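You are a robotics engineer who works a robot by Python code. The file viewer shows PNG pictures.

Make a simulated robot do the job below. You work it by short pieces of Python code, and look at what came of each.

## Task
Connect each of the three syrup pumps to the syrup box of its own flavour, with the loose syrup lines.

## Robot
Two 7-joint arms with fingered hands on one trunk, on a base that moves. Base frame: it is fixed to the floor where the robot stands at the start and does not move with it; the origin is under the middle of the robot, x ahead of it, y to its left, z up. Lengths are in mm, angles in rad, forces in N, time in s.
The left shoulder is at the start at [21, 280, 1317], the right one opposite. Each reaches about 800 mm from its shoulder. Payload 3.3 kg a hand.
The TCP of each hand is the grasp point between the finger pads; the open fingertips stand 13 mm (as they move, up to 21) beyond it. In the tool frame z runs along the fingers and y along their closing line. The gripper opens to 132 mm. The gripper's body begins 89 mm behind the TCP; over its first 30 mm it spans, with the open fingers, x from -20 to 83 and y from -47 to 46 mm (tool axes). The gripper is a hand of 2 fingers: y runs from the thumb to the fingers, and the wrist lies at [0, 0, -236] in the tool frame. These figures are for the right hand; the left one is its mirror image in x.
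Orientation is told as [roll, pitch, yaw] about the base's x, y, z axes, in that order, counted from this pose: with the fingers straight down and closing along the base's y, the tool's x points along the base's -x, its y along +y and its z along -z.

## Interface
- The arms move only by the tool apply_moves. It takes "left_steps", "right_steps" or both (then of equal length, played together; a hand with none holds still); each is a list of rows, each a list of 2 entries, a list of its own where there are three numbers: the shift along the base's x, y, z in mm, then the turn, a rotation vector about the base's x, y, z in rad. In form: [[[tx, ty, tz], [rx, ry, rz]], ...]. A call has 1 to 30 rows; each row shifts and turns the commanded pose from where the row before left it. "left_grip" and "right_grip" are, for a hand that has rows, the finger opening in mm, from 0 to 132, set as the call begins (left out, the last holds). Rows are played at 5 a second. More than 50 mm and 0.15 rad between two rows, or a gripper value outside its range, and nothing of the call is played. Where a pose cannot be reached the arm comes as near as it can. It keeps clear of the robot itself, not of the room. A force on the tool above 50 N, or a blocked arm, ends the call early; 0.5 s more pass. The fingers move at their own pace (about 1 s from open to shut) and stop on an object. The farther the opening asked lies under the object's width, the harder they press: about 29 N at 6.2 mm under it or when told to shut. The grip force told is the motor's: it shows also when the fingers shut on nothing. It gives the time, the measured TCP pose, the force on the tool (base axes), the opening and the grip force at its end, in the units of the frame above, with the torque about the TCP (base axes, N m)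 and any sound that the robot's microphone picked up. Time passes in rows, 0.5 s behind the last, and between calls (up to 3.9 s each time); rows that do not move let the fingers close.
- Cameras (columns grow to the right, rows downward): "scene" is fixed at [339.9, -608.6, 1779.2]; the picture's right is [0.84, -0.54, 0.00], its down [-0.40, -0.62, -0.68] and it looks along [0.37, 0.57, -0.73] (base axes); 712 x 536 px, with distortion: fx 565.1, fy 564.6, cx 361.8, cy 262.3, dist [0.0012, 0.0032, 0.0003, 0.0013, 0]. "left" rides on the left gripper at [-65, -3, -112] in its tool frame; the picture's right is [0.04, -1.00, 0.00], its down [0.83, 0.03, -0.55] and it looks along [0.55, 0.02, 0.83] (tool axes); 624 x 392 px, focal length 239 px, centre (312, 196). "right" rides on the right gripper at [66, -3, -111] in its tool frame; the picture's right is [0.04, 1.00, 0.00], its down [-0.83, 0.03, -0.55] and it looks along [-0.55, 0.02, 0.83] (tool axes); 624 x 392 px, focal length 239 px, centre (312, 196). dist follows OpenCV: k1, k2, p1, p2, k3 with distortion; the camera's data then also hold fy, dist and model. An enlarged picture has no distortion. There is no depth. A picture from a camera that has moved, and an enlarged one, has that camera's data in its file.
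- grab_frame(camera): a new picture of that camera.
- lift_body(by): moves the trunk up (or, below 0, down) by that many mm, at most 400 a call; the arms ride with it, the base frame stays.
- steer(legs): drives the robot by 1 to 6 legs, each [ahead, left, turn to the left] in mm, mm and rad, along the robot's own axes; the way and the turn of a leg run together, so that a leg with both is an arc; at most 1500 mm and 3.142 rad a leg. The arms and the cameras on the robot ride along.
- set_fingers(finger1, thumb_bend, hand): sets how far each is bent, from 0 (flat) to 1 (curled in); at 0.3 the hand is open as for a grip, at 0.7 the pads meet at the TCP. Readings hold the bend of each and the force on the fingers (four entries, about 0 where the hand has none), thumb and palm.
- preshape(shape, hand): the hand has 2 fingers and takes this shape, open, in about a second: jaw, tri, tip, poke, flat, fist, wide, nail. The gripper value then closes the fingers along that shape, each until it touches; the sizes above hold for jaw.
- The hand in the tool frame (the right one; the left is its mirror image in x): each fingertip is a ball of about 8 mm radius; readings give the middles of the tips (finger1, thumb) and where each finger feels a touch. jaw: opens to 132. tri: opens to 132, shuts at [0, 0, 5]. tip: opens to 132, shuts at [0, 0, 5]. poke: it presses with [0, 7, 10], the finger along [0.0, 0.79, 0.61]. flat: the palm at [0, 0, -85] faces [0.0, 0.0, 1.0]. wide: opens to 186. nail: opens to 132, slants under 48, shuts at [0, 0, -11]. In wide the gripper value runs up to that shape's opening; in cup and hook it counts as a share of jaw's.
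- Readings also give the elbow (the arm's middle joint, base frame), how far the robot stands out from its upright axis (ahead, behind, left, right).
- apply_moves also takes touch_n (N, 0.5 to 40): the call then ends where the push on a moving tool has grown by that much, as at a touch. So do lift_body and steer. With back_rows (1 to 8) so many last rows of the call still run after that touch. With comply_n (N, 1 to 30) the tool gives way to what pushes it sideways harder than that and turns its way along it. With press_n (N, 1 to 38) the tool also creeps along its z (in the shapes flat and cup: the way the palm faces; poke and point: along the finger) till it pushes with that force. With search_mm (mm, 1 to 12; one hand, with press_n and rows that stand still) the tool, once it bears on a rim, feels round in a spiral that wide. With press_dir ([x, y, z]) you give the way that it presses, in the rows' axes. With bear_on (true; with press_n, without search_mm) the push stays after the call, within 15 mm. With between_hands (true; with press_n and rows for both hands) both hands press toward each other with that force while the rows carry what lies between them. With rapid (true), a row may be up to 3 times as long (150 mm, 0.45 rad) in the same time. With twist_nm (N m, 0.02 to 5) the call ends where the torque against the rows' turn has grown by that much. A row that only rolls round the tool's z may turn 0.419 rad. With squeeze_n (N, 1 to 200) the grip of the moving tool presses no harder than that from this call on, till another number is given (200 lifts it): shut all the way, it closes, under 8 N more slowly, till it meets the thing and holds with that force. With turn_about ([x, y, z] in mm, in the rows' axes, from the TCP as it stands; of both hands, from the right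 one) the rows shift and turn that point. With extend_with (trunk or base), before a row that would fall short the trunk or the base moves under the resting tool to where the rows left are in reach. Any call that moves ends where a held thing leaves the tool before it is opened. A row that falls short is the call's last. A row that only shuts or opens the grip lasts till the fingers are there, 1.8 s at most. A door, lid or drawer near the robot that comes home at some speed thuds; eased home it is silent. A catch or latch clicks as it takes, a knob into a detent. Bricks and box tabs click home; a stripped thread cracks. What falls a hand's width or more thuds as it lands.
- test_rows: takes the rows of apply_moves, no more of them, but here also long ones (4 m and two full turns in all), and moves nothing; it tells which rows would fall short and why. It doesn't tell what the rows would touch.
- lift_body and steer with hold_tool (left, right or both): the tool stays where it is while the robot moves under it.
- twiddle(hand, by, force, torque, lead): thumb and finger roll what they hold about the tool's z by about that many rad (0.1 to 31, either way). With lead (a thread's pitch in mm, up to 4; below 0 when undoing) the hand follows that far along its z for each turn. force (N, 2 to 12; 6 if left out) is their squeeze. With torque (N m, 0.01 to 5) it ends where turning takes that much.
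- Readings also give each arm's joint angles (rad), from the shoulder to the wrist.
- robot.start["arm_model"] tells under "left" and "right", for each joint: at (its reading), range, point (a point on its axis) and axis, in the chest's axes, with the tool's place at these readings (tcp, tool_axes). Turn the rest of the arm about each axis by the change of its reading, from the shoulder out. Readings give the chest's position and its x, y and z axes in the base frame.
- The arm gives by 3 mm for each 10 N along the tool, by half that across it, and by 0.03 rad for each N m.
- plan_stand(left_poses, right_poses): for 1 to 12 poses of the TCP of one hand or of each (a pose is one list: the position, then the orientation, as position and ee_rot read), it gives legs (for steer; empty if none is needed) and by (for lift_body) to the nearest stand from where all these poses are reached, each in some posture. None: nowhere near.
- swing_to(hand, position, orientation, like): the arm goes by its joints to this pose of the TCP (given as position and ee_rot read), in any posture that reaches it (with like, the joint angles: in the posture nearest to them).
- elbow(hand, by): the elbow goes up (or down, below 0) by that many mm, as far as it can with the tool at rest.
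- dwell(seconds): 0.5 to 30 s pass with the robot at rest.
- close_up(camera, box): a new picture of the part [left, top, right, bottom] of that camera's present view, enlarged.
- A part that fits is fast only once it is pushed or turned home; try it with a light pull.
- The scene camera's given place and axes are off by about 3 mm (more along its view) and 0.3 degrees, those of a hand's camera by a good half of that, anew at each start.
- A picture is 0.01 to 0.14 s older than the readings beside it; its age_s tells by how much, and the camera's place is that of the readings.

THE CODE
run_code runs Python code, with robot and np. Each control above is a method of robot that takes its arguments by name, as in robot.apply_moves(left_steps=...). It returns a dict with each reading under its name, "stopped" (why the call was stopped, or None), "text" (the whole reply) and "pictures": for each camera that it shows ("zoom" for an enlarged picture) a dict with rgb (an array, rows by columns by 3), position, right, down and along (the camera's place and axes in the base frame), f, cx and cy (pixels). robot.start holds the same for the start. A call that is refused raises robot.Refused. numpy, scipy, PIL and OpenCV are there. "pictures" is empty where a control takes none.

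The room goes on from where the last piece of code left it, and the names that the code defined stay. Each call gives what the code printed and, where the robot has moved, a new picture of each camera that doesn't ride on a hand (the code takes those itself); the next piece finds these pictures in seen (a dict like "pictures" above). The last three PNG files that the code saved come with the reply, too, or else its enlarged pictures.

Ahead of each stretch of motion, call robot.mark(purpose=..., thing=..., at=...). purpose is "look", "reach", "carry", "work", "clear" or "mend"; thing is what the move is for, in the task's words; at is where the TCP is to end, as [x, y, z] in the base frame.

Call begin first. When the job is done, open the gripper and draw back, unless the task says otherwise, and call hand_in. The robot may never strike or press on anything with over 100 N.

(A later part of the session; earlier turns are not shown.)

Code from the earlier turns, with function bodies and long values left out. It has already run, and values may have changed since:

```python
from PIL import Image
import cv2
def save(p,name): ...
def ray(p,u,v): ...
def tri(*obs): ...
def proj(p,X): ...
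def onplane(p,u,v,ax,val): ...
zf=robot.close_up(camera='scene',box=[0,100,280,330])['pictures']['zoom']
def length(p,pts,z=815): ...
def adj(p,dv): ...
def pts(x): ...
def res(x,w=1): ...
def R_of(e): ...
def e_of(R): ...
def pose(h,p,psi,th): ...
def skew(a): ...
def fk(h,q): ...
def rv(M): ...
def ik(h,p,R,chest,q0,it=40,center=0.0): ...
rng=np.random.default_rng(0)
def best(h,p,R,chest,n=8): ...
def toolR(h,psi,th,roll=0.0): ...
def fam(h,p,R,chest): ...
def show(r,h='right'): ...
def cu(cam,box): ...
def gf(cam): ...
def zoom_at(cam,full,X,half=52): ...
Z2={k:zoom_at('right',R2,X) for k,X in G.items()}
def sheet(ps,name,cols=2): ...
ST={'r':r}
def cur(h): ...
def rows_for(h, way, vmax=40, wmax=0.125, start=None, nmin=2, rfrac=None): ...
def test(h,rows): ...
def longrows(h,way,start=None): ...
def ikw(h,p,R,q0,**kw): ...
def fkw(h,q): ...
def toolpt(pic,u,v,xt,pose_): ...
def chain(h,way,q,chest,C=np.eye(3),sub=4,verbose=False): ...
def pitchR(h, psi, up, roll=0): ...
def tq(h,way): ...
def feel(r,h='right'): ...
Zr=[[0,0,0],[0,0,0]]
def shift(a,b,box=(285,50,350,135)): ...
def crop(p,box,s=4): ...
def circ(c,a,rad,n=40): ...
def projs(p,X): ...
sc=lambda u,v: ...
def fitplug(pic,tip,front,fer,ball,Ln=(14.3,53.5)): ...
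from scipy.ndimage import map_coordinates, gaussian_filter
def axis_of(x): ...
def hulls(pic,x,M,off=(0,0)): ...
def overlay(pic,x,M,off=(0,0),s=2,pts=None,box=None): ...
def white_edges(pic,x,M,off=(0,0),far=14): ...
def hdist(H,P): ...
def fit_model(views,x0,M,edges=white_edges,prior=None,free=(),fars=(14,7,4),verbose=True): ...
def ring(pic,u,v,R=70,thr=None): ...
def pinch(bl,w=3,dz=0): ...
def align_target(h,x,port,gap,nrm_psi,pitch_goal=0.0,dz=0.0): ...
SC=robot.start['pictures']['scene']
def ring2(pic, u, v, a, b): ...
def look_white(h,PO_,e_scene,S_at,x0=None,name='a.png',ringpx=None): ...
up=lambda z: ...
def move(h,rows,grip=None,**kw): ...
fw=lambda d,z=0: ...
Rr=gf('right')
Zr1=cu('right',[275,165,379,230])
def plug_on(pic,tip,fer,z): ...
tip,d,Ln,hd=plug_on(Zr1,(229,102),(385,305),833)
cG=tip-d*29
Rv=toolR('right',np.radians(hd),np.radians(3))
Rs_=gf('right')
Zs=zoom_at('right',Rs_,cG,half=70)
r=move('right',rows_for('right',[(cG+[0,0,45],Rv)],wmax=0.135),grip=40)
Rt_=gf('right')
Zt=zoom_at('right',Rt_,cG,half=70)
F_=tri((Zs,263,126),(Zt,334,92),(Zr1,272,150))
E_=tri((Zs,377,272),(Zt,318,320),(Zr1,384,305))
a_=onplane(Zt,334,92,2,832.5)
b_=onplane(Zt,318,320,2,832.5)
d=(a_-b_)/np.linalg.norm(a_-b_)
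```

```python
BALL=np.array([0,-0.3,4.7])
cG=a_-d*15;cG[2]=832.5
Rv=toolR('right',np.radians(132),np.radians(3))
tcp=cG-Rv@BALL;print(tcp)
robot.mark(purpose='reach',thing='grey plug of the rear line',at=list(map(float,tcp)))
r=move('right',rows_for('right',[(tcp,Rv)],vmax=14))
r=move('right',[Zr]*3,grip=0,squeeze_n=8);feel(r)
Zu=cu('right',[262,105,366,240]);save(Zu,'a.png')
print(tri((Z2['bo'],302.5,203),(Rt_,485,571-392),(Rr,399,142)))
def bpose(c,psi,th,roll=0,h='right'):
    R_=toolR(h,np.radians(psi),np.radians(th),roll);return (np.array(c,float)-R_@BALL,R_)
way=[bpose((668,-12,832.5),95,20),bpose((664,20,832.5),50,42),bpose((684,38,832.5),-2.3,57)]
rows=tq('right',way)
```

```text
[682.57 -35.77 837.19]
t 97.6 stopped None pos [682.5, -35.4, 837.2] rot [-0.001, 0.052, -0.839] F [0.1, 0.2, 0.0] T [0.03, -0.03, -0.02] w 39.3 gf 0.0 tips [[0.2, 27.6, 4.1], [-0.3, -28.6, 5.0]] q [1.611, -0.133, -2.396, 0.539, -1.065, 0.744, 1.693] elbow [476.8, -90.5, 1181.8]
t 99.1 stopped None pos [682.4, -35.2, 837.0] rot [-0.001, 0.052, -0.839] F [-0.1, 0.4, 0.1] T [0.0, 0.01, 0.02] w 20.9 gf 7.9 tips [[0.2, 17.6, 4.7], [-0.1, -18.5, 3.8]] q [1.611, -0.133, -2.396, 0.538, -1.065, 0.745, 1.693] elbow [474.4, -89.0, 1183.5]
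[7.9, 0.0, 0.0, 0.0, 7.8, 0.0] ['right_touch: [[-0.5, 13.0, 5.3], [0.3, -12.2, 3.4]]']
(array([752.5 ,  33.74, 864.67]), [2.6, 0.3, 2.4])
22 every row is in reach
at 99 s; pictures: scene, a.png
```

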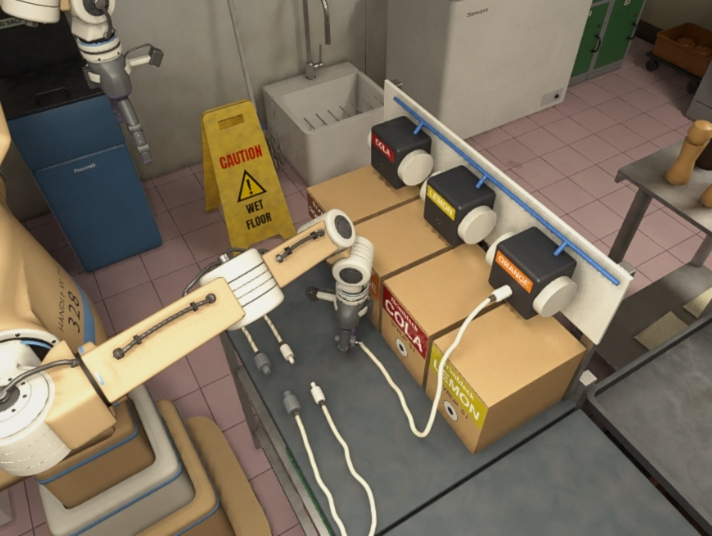

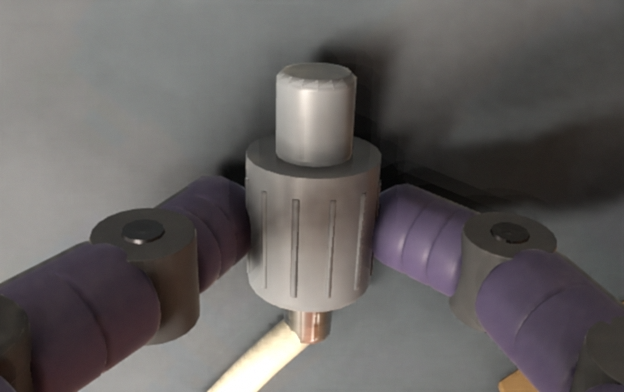

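```python
robot.mark(purpose='carry',thing='grey plug of the rear line to the orange box',at=[680,38,835])
r=move('right',rows);feel(r)
Rv_=gf('right');Zv=cu('right',[262,105,366,240]);Zw=zoom_at('right',Rv_,(752,34,864));Sv=zoom_at('scene',SC,(715,36,845),half=60)
sheet([Zv,Zw,Rv_],'a.png');save(Sv,'b.png')
```

```text
t 103.9 stopped None pos [676.6, 35.8, 838.7] rot [-0.012, 0.992, 3.085] F [-0.6, -0.2, 4.2] T [-0.04, -0.02, 0.01] w 21.0 gf 8.0 tips [[0.2, 17.6, 4.7], [0.0, -17.0, 4.8]] q [0.918, 0.265, -1.737, 1.625, 0.728, -1.365, 2.623] elbow [409.4, -199.5, 1015.0]
[7.4, 0.1, 0.0, 0.0, 7.6, 0.0] ['right_touch: [[-0.1, 12.8, 5.3], [-0.1, -12.6, 4.7]]']
at 104 s; pictures: scene, a.png, b.png
```

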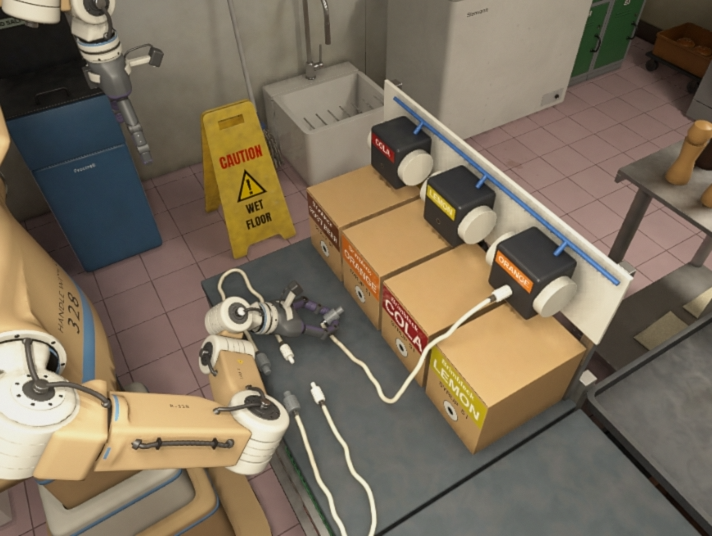

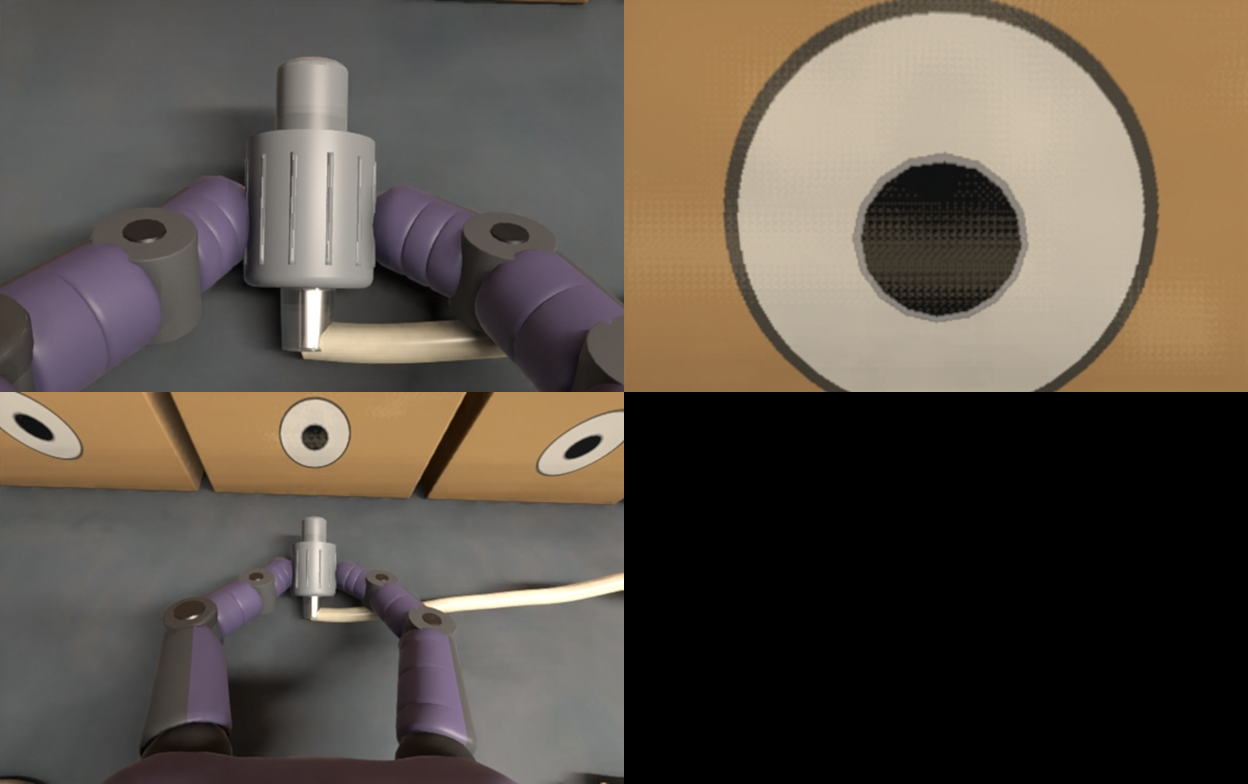

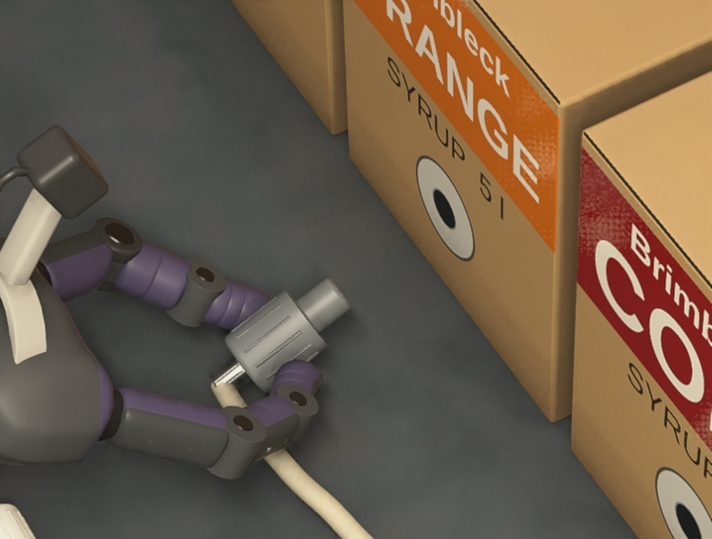

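```python
r=move('right',[up(-0.7),up(-0.7),Zr],grip=0,squeeze_n=2.5);feel(r)
Zv=cu('right',[262,105,366,240]);Sv=zoom_at('scene',SC,(715,36,845),half=60)
save(Zv,'a.png');save(Sv,'b.png')
```

```text
t 105.0 stopped None pos [678.1, 35.8, 837.2] rot [-0.011, 0.991, 3.084] F [0.6, -1.1, 4.5] T [-0.04, 0.0, 0.03] w 20.2 gf 3.0 tips [[-0.1, 19.0, 4.9], [-0.1, -17.0, 5.4]] q [0.916, 0.262, -1.737, 1.618, 0.728, -1.363, 2.623] elbow [410.9, -196.5, 1014.5]
[3.0, 0.0, 0.0, 0.0, 3.2, 0.0] ['right_touch: [[-0.2, 13.0, 4.7], [0.8, -11.5, 4.7]]']
at 105 s; pictures: scene, a.png, b.png
```

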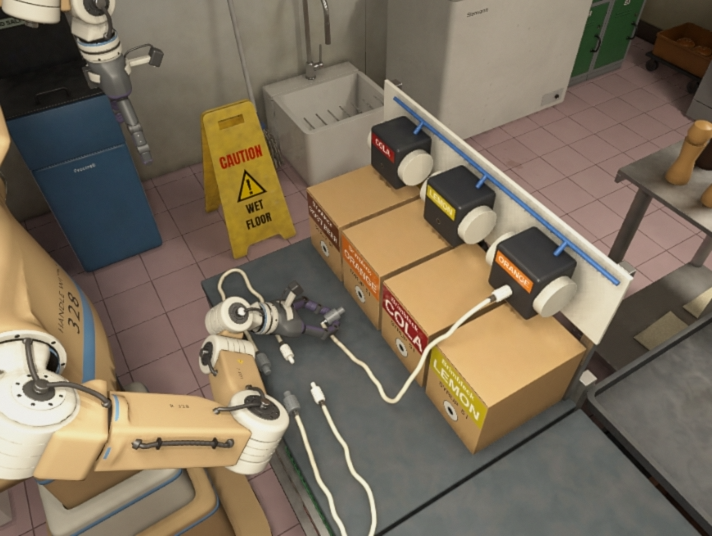

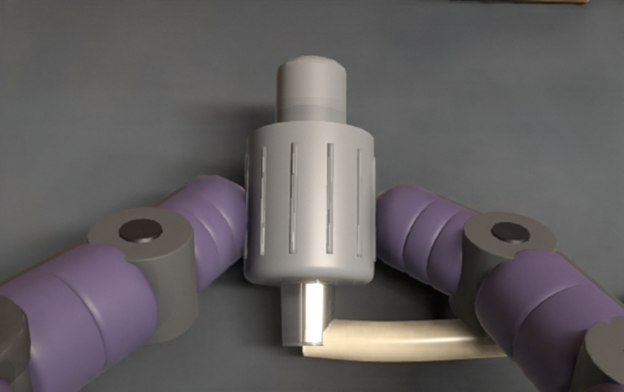

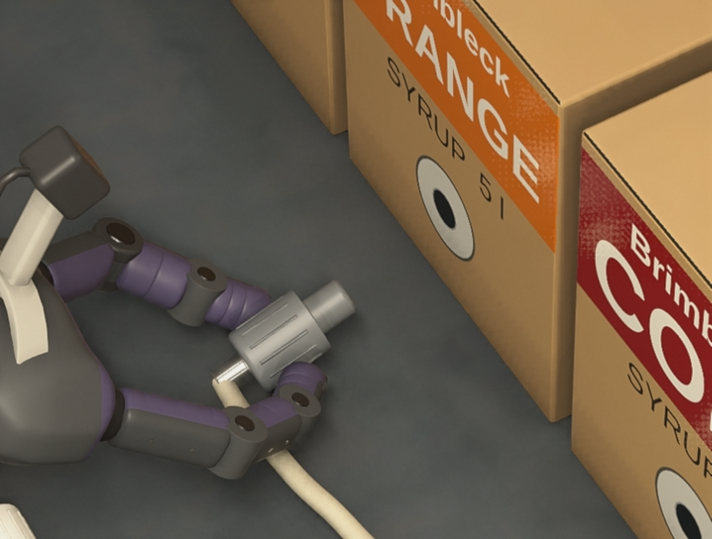

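```python
def any_edges(pic,x,M,off=(0,0),far=14):
    rgb=pic['rgb'].astype(np.float32);Bs=[gaussian_filter(rgb[...,i],0.7) for i in range(3)]
    purple=(rgb[...,2]>rgb[...,1]+12)&(rgb[...,1]<170)
    purple=cv2.dilate(cv2.morphologyEx(purple.astype(np.uint8),cv2.MORPH_OPEN,np.ones((3,3))),np.ones((7,7)))>0
    Hs=hulls(pic,x,M,off);pts=[];lab=[]
    for k in(0,1):
        H=Hs[k];c=H.mean(0)
        for a,b in zip(H,np.roll(H,-1,0)):
            L=np.linalg.norm(b-a)
            if L<1e-3:continue
            n=np.array([(b-a)[1],-(b-a)[0]])/L
            if n@(a-c)<0:n=-n
            for t in np.arange(rng.uniform(0,3),L,3):
                p=a+(b-a)*t/L
                if any(cv2.pointPolygonTest(Hs[j],tuple(map(float,p)),True)>-3 for j in range(3) if j!=k):continue
                ss=np.arange(-far,far+.1,.25);Q=p+np.outer(ss,n)
                v=np.array([map_coordinates(B,[Q[:,1],Q[:,0]],order=1,mode='nearest') for B in Bs]);g=np.linalg.norm(v[:,:-6]-v[:,6:],axis=0);i=np.argmax(g)
                q=Q[i+3]
                if g[i]<12 or not(0<=q[1]<rgb.shape[0]-1 and 0<=q[0]<rgb.shape[1]-1) or purple[int(q[1]),int(q[0])]:continue
                pts.append(q);lab.append(k)
    return np.array(pts),np.array(lab)
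def darkhole(pic,u,v,R,thr=90):
    g=pic['rgb'].mean(2);yy,xx=np.mgrid[:g.shape[0],:g.shape[1]];b=((np.hypot(xx-u,yy-v)<R)&(g<thr)).astype(np.uint8)
    b=cv2.morphologyEx(b,cv2.MORPH_CLOSE,np.ones((5,5)));cs,_=cv2.findContours(b,cv2.RETR_EXTERNAL,cv2.CHAIN_APPROX_NONE);return cv2.fitEllipse(max(cs,key=len))
GR=dict(rn=6.9,Ln=14.3,rb=12.4,Lb=27.9,rf=4.8,Lf=11.3)
eb=darkhole(Zw,317,238,95);es=darkhole(Sv,445,208,26);print(eb,es)
BO,rs=tri((Zw,*eb[0]),(Rt_,485,571-392),(Rr,399,142));print(BO,rs)
o,dv=ray(Zw,*eb[0]);BO=o+dv*((BO-o)@dv);print(BO,'hole d',np.linalg.norm(onplane(Zw,eb[0][0]-eb[1][0]/2,eb[0][1],0,BO[0])-onplane(Zw,eb[0][0]+eb[1][0]/2,eb[0][1],0,BO[0])))
offB=np.array(es[0])-proj(Sv,BO);print(offB)
p,R=cur('right');bl=p+R@BALL
xg,Mg,E=fit_model([(Zv,(0,0))],np.r_[bl+[29,-1.5,6],-0.06,0.2],GR,edges=any_edges,prior=pinch(bl,2),free=('rn','Ln','rb','Lb'))
xg2,_,E2=fit_model([(Zv,(0,0)),(Sv,offB)],xg,Mg,edges=any_edges)
for x in(xg,xg2):
    a=axis_of(x);v=bl-x[:3];print('pinch along',v@a,'off',v-(v@a)*a)
sheet([overlay(Zv,xg,Mg,s=3,pts=E[0][0],box=(200,20,420,360)),overlay(Sv,xg2,Mg,offB,s=3,pts=E2[1][0],box=(190,240,400,420))],'a.png')
```

```text
((316.30828857421875, 238.2530975341797), (151.89064025878906, 157.01197814941406), 89.64225769042969) ((443.88873291015625, 208.72811889648438), (12.75704574584961, 41.820167541503906), 155.25767517089844)
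[752.46  33.64 861.49] [1.4, 2.1, 0.7]
[751.67  33.47 860.36] hole d 14.56622459295859
[-3.35  4.76]
tip [706.75  35.17 841.64] yaw,pitch [-1.31 15.86] med res 0.44 157 {'rn': 6.75, 'Ln': 14.41, 'rb': 12.09, 'Lb': 25.84}
tip [706.44  35.2  842.1 ] yaw,pitch [-1.41 16.01] med res 0.52 189 {}
pinch along -25.697523899923077 off [0.   0.19 0.01]
pinch along -25.522038962825455 off [ 0.13  0.12 -0.43]
at 105 s; pictures: a.png
```

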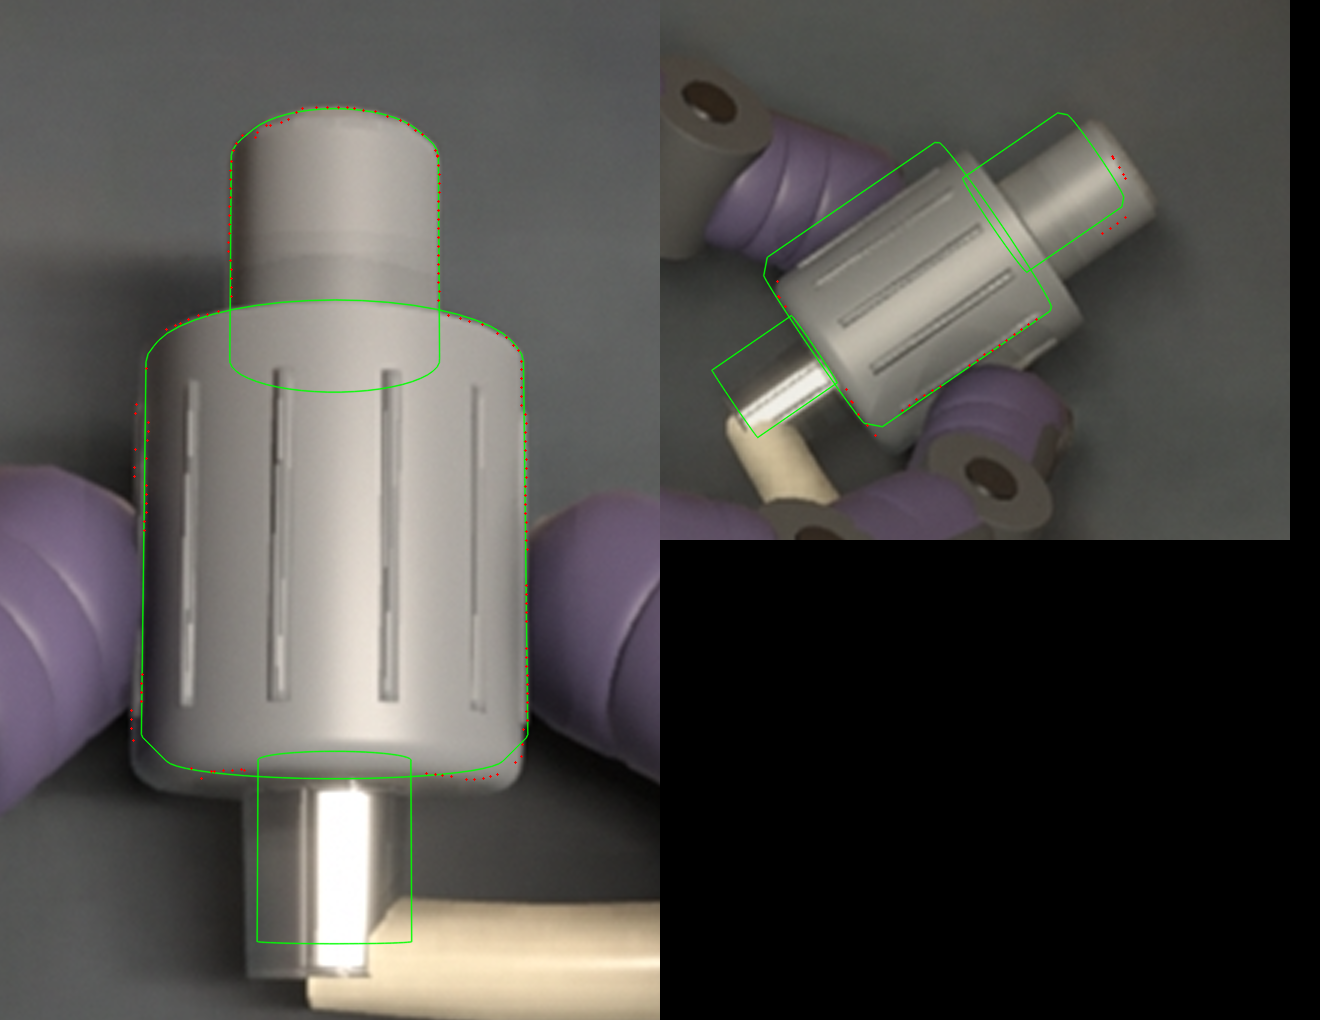

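```python
f1=onplane(Rv_,215,491-392,2,819.5);f2=onplane(Rv_,412,497-392,2,819.5);print(f1,f2,np.degrees(np.arctan2(*(f1-f2)[[0,1]])))
print(onplane(Zw,*eb[0],0,(f1[0]+f2[0])/2))
r=move('right',[Zr,fw(-1,0.4),fw(-1,0.4)],grip=28);feel(r)
Zv=cu('right',[262,105,366,240]);Sv=zoom_at('scene',SC,(715,36,845),half=60)
save(Zv,'a.png');save(Sv,'b.png')
```

```text
[752.32 104.04 819.5 ] [746.82 -39.58 819.5 ] 2.192090587184078
[749.57  33.6  861.8 ]
t 107.2 stopped None pos [677.8, 37.6, 835.8] rot [0.008, 0.996, 3.101] F [-0.1, -0.8, 0.7] T [-0.01, 0.0, 0.02] w 29.1 gf 0.1 tips [[-0.4, 21.8, 5.9], [0.1, -22.7, 4.8]] q [0.92, 0.258, -1.742, 1.616, 0.73, -1.365, 2.616] elbow [409.5, -195.7, 1018.0]
[0.0, 0.0, 0.0, 0.0, 0.0, 0.1] []
at 107 s; pictures: scene, a.png, b.png
```

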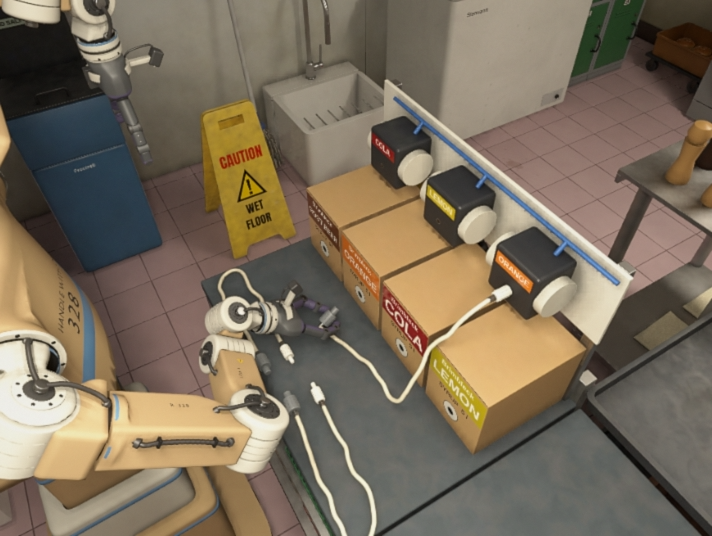

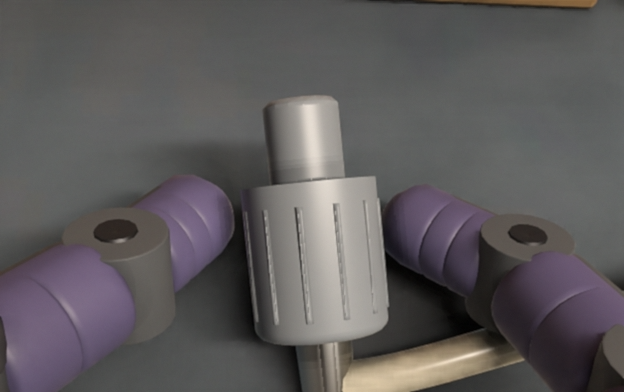

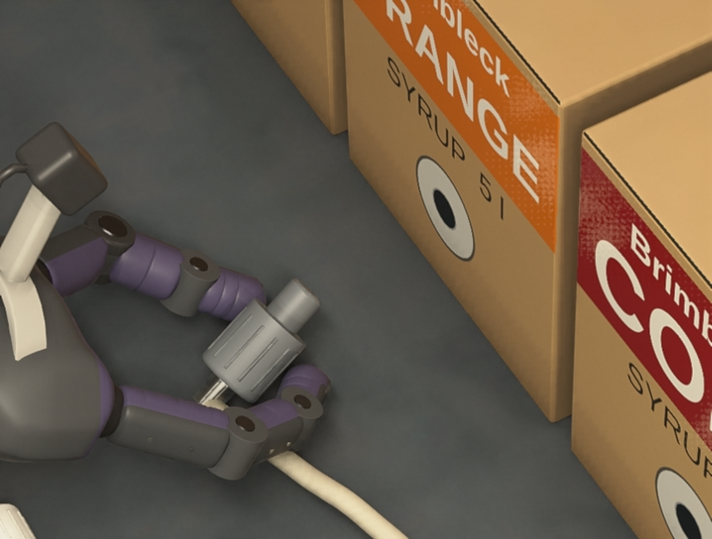

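```python
GR=dict(rn=6.85,Ln=14.3,rb=12.3,Lb=27.3,rf=4.8,Lf=11.3)
p,R=cur('right');bl=p+R@BALL
def ontable(x,M=GR,zt=819.5):
    a=axis_of(x);return np.array([3*(x[2]-(M['Ln']+M['Lb']-1)*a[2]-M['rb']*np.cos(x[4])-zt)])
x0=np.r_[onplane(Zv,301,103,2,846),0.06,0.4]
xg,Mg,E=fit_model([(Zv,(0,0))],x0,GR,edges=any_edges,prior=ontable,fars=(10,6,4))
a=axis_of(xg);print(bl,'grip point',xg[:3]-a*29.5)
Image.fromarray(overlay(Zv,xg,GR,s=3,pts=E[0][0],box=(200,60,420,390))).save('a.png')
```

```text
tip [695.34  37.9  848.28] yaw,pitch [ 6.61 27.1 ] med res 0.48 209 {}
[681.75  37.7  833.24] grip point [669.26  34.88 834.85]
at 107 s; pictures: a.png
```

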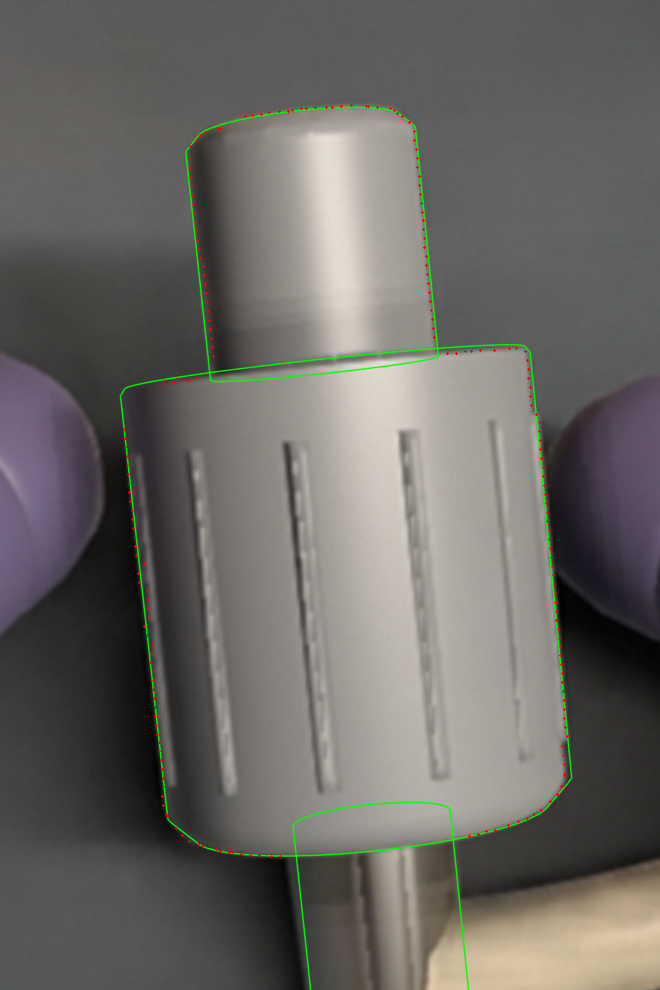

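```python
robot.mark(purpose='mend',thing='grey plug of the rear line',at=[665,35,837])
gp=xg[:3]-a*30.5
r=move('right',rows_for('right',[bpose(gp,4,57)],vmax=8),grip=34)
r=move('right',[Zr]*2,grip=0,squeeze_n=9);feel(r)
Za_=cu('right',[262,105,366,240])
robot.mark(purpose='carry',thing='grey plug of the rear line to the orange box',at=[685,35,835])
rows=[[[3,0,-0.6],[0,0,-0.02]],[[4,0,-1.6],[0,0,-0.025]],[[4,0,-1.4],[0,0,-0.025]],[[4,0,-0.5],[0,0,-0.02]],[[3,0,0],[0,0,-0.015]]]
r=move('right',rows);feel(r)
Zv=cu('right',[262,105,366,240]);Sv=zoom_at('scene',SC,(715,36,845),half=60)
sheet([Za_,Zv],'a.png');save(Sv,'b.png')
```

```text
t 108.4 stopped None pos [665.0, 36.2, 836.8] rot [-0.001, 0.993, -3.067] F [0.4, -0.3, 0.1] T [0.01, 0.01, 0.03] w 35.7 gf 0.1 tips [[0.4, 26.3, 4.8], [0.1, -25.9, 5.3]] q [0.895, 0.361, -1.73, 1.74, 0.691, -1.274, 2.571] elbow [400.4, -226.2, 1013.2]
t 109.8 stopped None pos [665.0, 36.0, 836.6] rot [-0.003, 0.993, -3.069] F [-0.8, 0.1, 0.2] T [-0.02, 0.0, 0.02] w 17.4 gf 8.9 tips [[0.5, 17.9, 5.9], [0.3, -16.3, 4.1]] q [0.895, 0.361, -1.73, 1.738, 0.691, -1.272, 2.573] elbow [400.4, -226.2, 1013.2]
[8.0, 0.0, 0.1, 0.1, 7.5, 0.0] ['right_touch: [[-0.3, 13.1, 3.3], [1.9, -11.1, 2.9]]']
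t 111.5 stopped stopped in row 5 (right hand): the held thing left the tool; the commanded pose is now the measured one pos [679.7, 34.1, 832.2] rot [-0.009, 0.987, 3.111] F [0.6, -0.7, 2.7] T [0.02, -0.01, 0.01] w 0.0 gf 4.1 tips [[-0.1, 7.1, 6.2], [-0.5, -8.5, 5.1]] q [0.88, 0.284, -1.682, 1.618, 0.698, -1.309, 2.59] elbow [402.7, -205.5, 1012.6]
>> ['stopped in row 5 (right hand): the held thing left the tool; the commanded pose is now the measured one']
[1.6, 0.0, 0.0, 0.0, 1.5, 0.1] ['right_touch: [[-2.9, 4.2, 11.0], [-3.5, -6.2, 10.8]]']
at 112 s; pictures: scene, a.png, b.png
```

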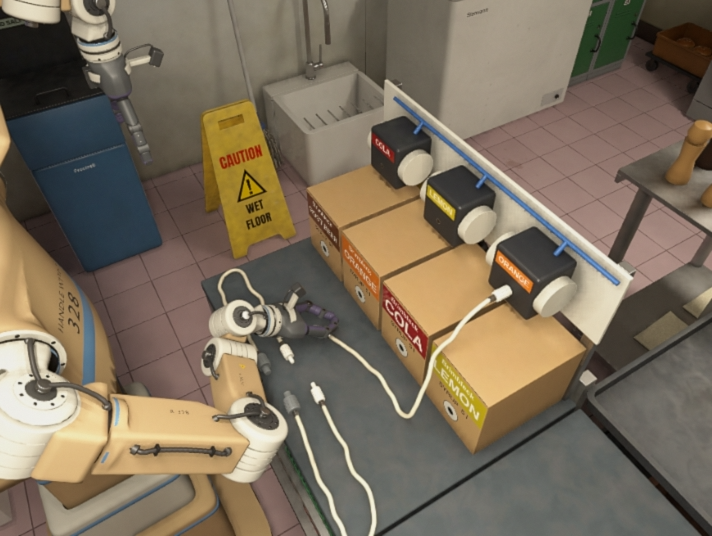

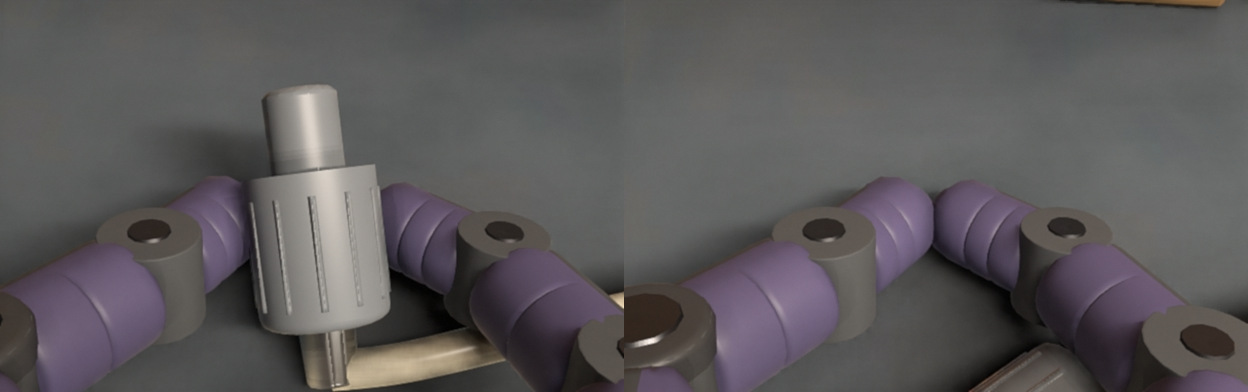

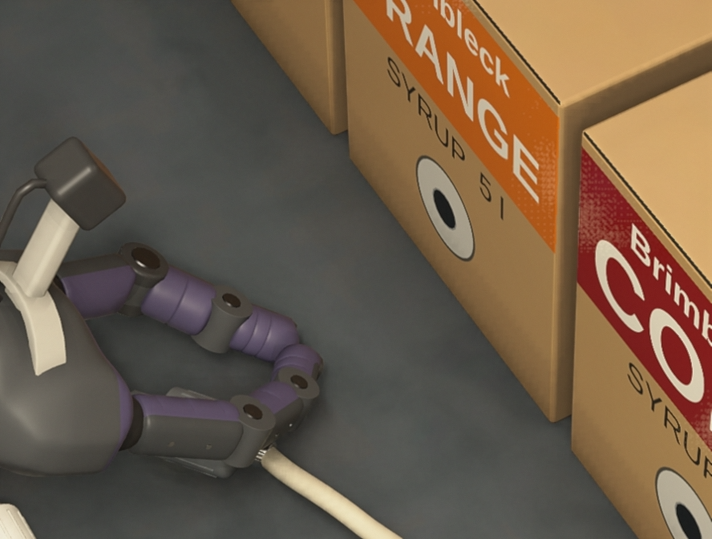

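```python
Rx=gf('right');save(Rx,'a.png')
save(cu('scene',[270,270,470,440]),'b.png')
print(r['text'])
```

```text
time: 111.5
left_position: [461.1, 306.8, 1212.3]
left_ee_rot: [0.001, 0.002, -0.005]
left_contact_force: [-0.6, 0.8, 0.2]
left_wrist_torque: [0.01, 0.02, -0.01]
left_width: 131.8
left_gripper_force: 0.0
left_shape: jaw
left_bend: [0.3, 0.3]
left_finger forces: [0.0, 0.0, 0.0, 0.0, 0.0, 0.1]
left_fingertips: [[-0.1, 75.2, 5.4], [0.4, -74.9, 4.7]]
left_joint angles: [2.798, 0.264, -1.993, 1.703, -1.461, 1.124, -1.904]
left_elbow: [301.2, 465.6, 1465.1]
right_position: [679.7, 34.1, 832.2]
right_ee_rot: [-0.009, 0.987, 3.111]
right_contact_force: [0.6, -0.7, 2.7]
right_wrist_torque: [0.02, -0.01, 0.01]
right_width: 0.0
right_gripper_force: 4.1
right_shape: jaw
right_bend: [0.7, 0.7]
right_finger forces: [1.6, 0.0, 0.0, 0.0, 1.5, 0.1]
right_fingertips: [[-0.1, 7.1, 6.2], [-0.5, -8.5, 5.1]]
right_touch: [[-2.9, 4.2, 11.0], [-3.5, -6.2, 10.8]]
right_joint angles: [0.88, 0.284, -1.682, 1.618, 0.698, -1.309, 2.59]
right_elbow: [402.7, -205.5, 1012.6]
right joints allow a turn about the tool's z of: [1.571, -6.283]
trunk travel left (down, up): [-481.0, 280.0]
robot x, y, heading: [162.0, 136.9, -0.002]
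stands out: [536.0, 302.0, 396.0, 394.0]
chest position: [170.7, 130.8, 1199.1]
chest axes: [[0.9996, -0.0012, -0.0272], [0.0012, 1.0, -0.0001], [0.0272, 0.0, 0.9996]]
stopped in row 5 (right hand): the held thing left the tool; the commanded pose is now the measured one
at 113 s; pictures: a.png, b.png
```

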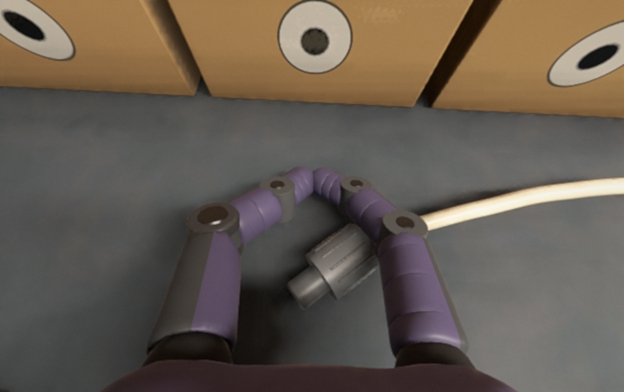

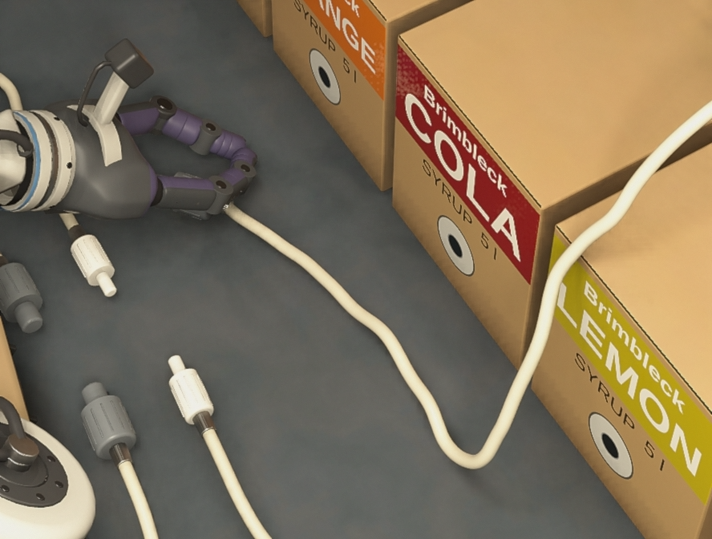

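```python
Zx=cu('right',[270,205,410,320]);
x0=np.r_[onplane(Rx,297,291,2,832),np.radians(133),0]
xg,Mg,E=fit_model([(Zx,(0,0))],x0,GR,edges=any_edges,prior=lambda x:np.r_[3*(x[2]-831.8),100*x[4]],fars=(14,8,4))
Image.fromarray(overlay(Zx,xg,GR,s=2,pts=E[0][0])).save('a.png')
a=axis_of(xg);gp=xg[:3]-a*31;print(gp)
hd=np.degrees(xg[3])
for thd,dps,roll in((38,-10,-0.1),(32,-8,-0.08)):
    g=bpose(gp+[0,0,0.7],hd+dps,thd,roll)
    q,ep,er=ikw('right',*g,[1.5,0.2,-2,0.6,-1.0,0.9,1.9],center=0.3);P=fkw('right',q)[2];print(q,ep,er,P[4].round(),P[5].round())
    tq('right',[bpose((675,32,865),5,55),bpose((650,20,880),65,42,roll/2),(g[0]+[0,0,30],g[1]),g])
```

```text
tip [626.59  44.44 827.32] yaw,pitch [128.5   -6.08] med res 1.4 130 {}
[645.78  20.32 830.6 ]
[ 1.47  0.06 -2.29  0.49 -0.65  1.17  1.99] 1.0265386531647873e-05 0.0 [ 658. -108. 1076.] [ 700. -119. 1020.]
19 every row is in reach
[ 1.51  0.02 -2.29  0.52 -0.77  1.08  1.93] 4.2643129583817767e-07 0.0 [ 658.  -84. 1092.] [ 697.  -98. 1035.]
19 every row is in reach
at 113 s; pictures: scene, a.png
```

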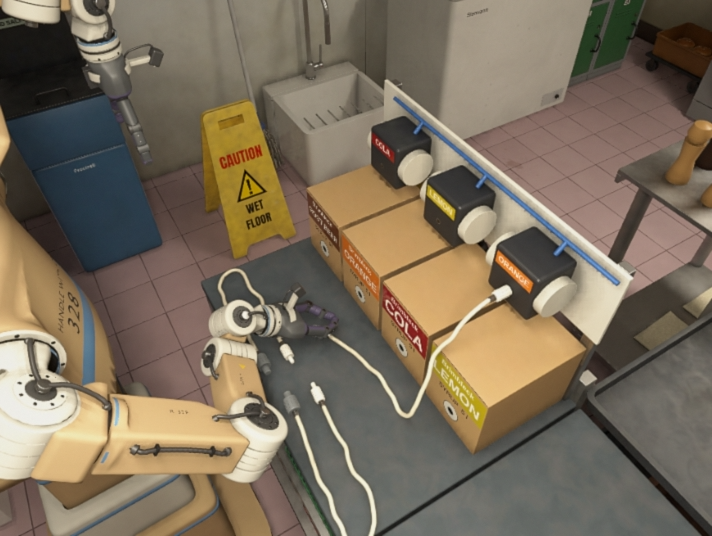

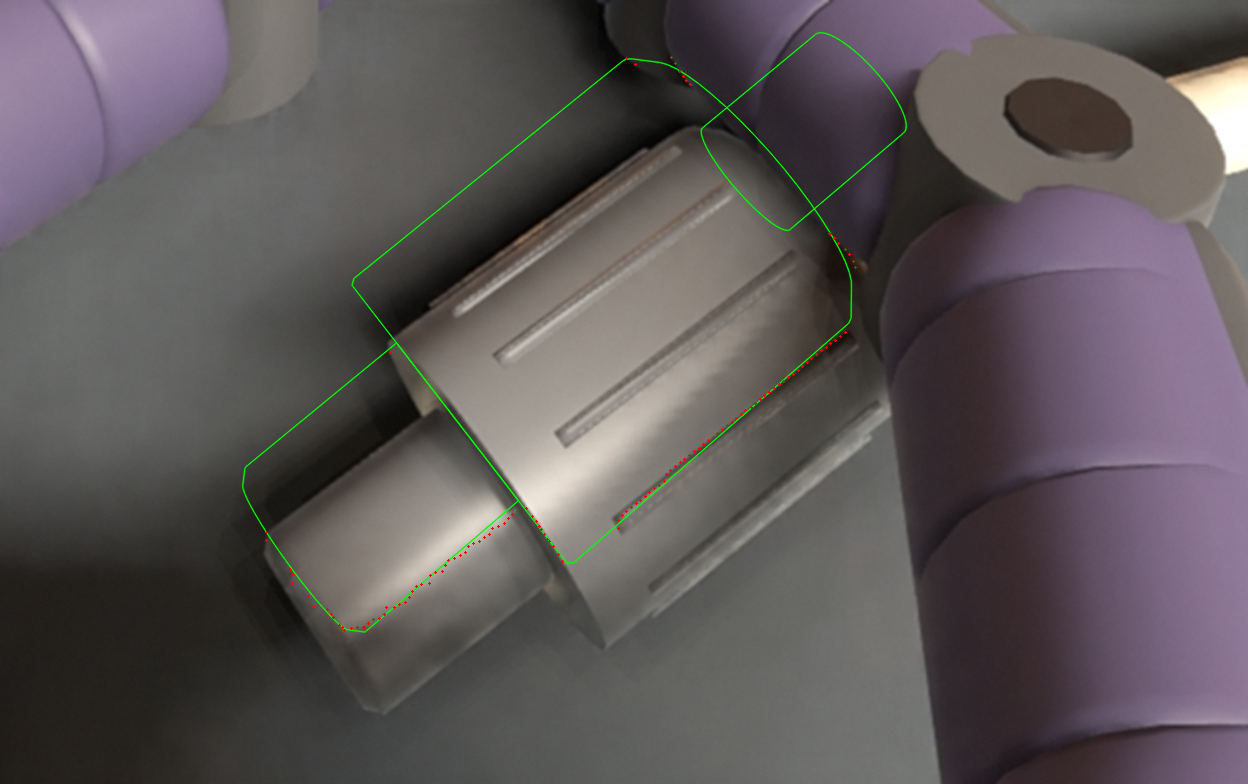

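```python
t_=onplane(Zx,160,317,2,832);f_=onplane(Zx,248,247,2,832);b_=onplane(Zx,395,134,2,832);d=(t_-b_)/np.linalg.norm(t_-b_);hd=np.degrees(np.arctan2(d[1],d[0]));print(t_,f_,b_,hd)
gp=f_-d*17
g=bpose(gp+[0,0,0.7],hd-6,37,-0.08);print(g[0],g[0]-236*g[1][:,2])
robot.mark(purpose='mend',thing='grey plug of the rear line',at=list(map(float,g[0])))
rows=tq('right',[bpose((680,34,865),3,55),bpose((650,20,882),65,44,-0.04),(g[0]+[0,0,32],g[1])])
r=move('right',rows,grip=38,squeeze_n=8)
Zy=cu('right',[242,115,382,240]);save(Zy,'a.png')
```

```text
[621.52  42.44 832.  ] [630.22  30.76 832.  ] [645.64   9.36 832.  ] 126.09414159776284
[641.66  14.58 836.47] [ 699.84 -115.86 1024.34]
19 every row is in reach
t 118.3 stopped None pos [642.3, 14.8, 868.7] rot [0.103, 0.65, -0.987] F [0.2, -0.6, 0.7] T [0.02, 0.02, 0.0] w 38.2 gf 0.0 tips [[0.3, 27.1, 4.6], [-0.2, -28.2, 5.0]] q [1.539, 0.047, -2.178, 0.475, -1.018, 1.148, 1.705] elbow [481.5, -138.2, 1163.7]
at 118 s; pictures: scene, a.png
```

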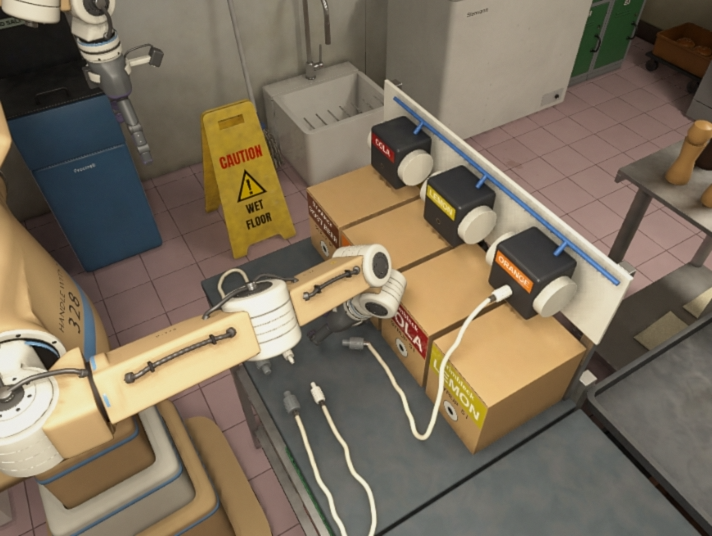

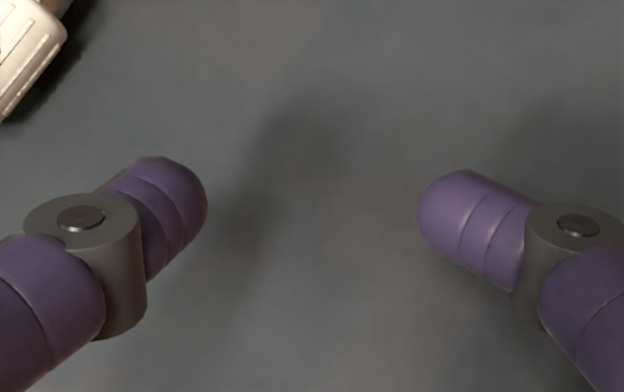

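```python
Ry=gf('right');save(Ry,'a.png')
Sy=zoom_at('scene',SC,(680,-45,832),half=60);save(Sy,'b.png')
```

```text
at 118 s; pictures: a.png, b.png
```

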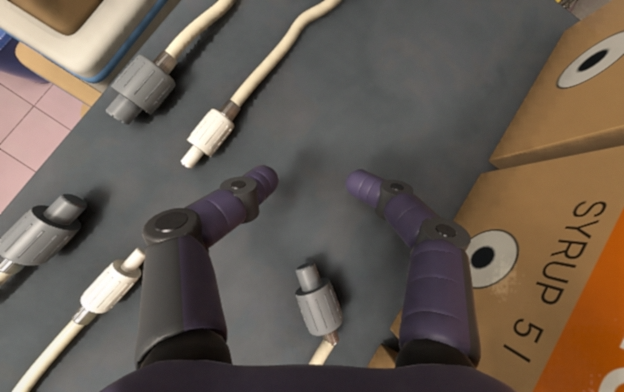

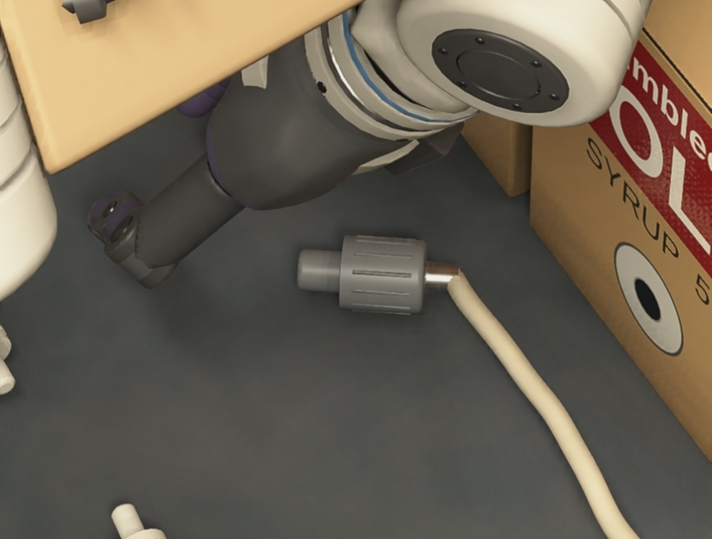

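```python
Zy=cu('right',[250,255,390,343])
t_=onplane(Ry,306,270,2,832);b_=onplane(Ry,329,341,2,832);d=(t_-b_)/np.linalg.norm(t_-b_);hd=np.degrees(np.arctan2(d[1],d[0]));print(t_,b_,np.linalg.norm(t_-b_),hd)
gp=t_-d*31.5
g=bpose(gp+[0,0,0.7],hd-3,2);print(g[0])
robot.mark(purpose='mend',thing='grey plug of the rear line',at=list(map(float,g[0])))
rows=tq('right',[(g[0]+[0,0,32],g[1])]);tq('right',[(g[0]+[0,0,32],g[1]),g])
r=move('right',rows)
Zy2=cu('right',[250,95,390,215]);sheet([Zy,Zy2],'a.png')
```

```text
[670.58 -31.97 832.  ] [708.72 -63.89 832.  ] 49.739500423959576 140.07505254589128
[695.06 -52.08 837.4 ]
7 every row is in reach
8 every row is in reach
t 120.1 stopped None pos [695.8, -51.2, 869.6] rot [-0.002, 0.037, -0.746] F [-0.1, -0.5, -0.1] T [0.01, 0.0, 0.01] w 38.2 gf 0.1 tips [[0.3, 27.1, 4.6], [-0.2, -28.2, 5.0]] q [1.684, -0.143, -2.545, 0.534, -1.004, 0.897, 1.642] elbow [474.3, -92.1, 1201.7]
at 120 s; pictures: scene, a.png
```

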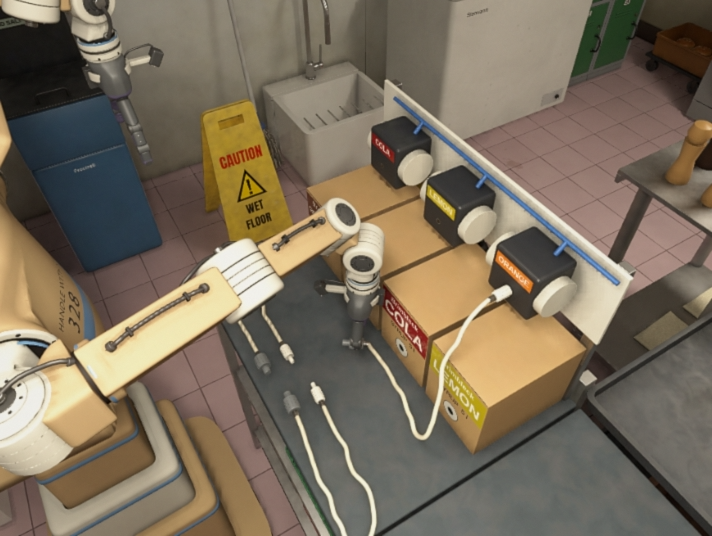

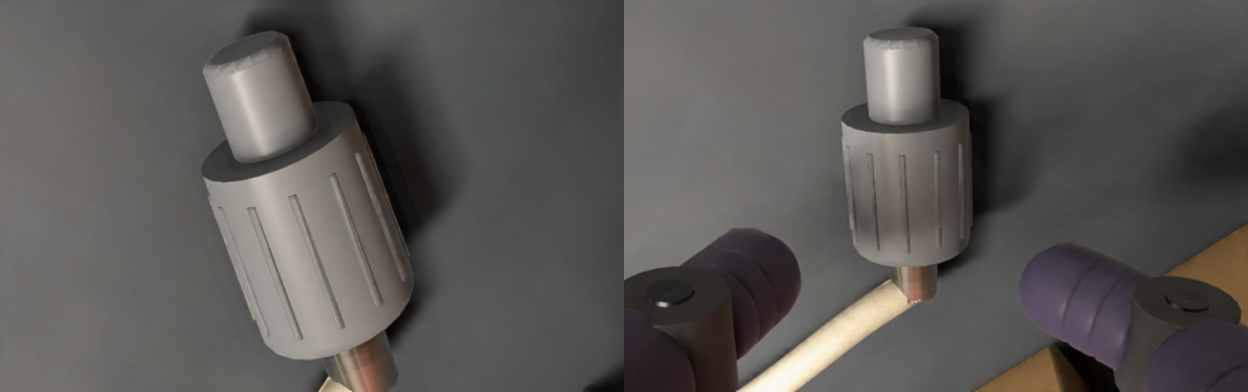

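```python
p0_=np.array(robot.start['right_position'])
for u,v in[(372,87),(383,104),(398,163),(378,174),(345,92)]:
    print([ (onplane(zf,u,v,1,yy)-p0_).round() for yy in(-134,-147)])
print('hand',[(onplane(zf,u,v,1,-134)-p0_).round() for u,v in[(352,130),(375,225)]])
Sz=zoom_at('scene',SC,(705,-50,950),half=80);save(Sz,'a.png')
F_=onplane(Zy2,281,115,2,832);E_=onplane(Zy2,291,291,2,832);T_=onplane(Zy2,277,36,2,832);print(T_,F_,E_,tri((Zy2,281,115),(Zy,279,142)))
```

```text
[array([ 33.,  -0., 134.]), array([ 31., -13., 142.])]
[array([ 36.,  -0., 125.]), array([ 33., -13., 133.])]
[array([34., -0., 96.]), array([ 32., -13., 105.])]
[array([25., -0., 94.]), array([ 23., -13., 103.])]
[array([ 23.,  -0., 135.]), array([ 21., -13., 143.])]
hand [array([ 21.,  -0., 118.]), array([17., -0., 70.])]
[669.77 -30.67 832.  ] [681.39 -39.63 832.  ] [712.46 -63.31 832.  ] (array([686.76, -44.37, 807.25]), [0.0, 0.0])
at 120 s; pictures: a.png
```

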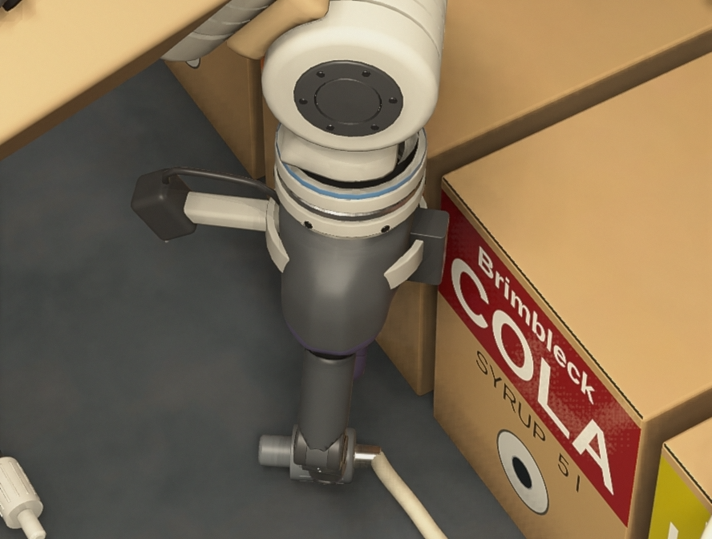

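```python
d=(T_-E_)/np.linalg.norm(T_-E_);gp=F_-d*17;gp[2]=832.6
g=bpose(gp,140,-2)
r=move('right',rows_for('right',[g],vmax=12))
r=move('right',[Zr]*2,grip=0,squeeze_n=7);feel(r)
save(cu('right',[262,105,366,240]),'a.png')
way=[bpose((664,-20,832.2),112,10),bpose((656,14,831.8),68,30),bpose((670,33,831.5),22,48),bpose((698,36,831.5),-2.3,59)]
rows=tq('right',way)
```

```text
t 121.3 stopped None pos [693.8, -50.1, 836.5] rot [0.004, -0.035, -0.699] F [1.1, 1.2, 0.1] T [-0.03, 0.0, 0.01] w 38.2 gf 0.1 tips [[0.3, 27.1, 4.6], [-0.2, -28.2, 5.0]] q [1.642, -0.105, -2.403, 0.632, -1.026, 0.641, 1.613] elbow [479.0, -99.8, 1194.0]
t 122.7 stopped None pos [693.8, -50.0, 836.5] rot [0.004, -0.035, -0.699] F [-0.6, -0.7, -0.6] T [0.01, 0.02, 0.02] w 23.0 gf 6.7 tips [[0.1, 19.0, 4.8], [-0.2, -18.1, 4.0]] q [1.642, -0.105, -2.403, 0.632, -1.026, 0.639, 1.613] elbow [479.0, -99.8, 1194.0]
[5.7, 0.0, 0.1, 0.0, 5.8, 0.1] ['right_touch: [[0.1, 12.6, 3.4], [-0.1, -11.9, 4.0]]']
23 every row is in reach
at 123 s; pictures: scene, a.png
```

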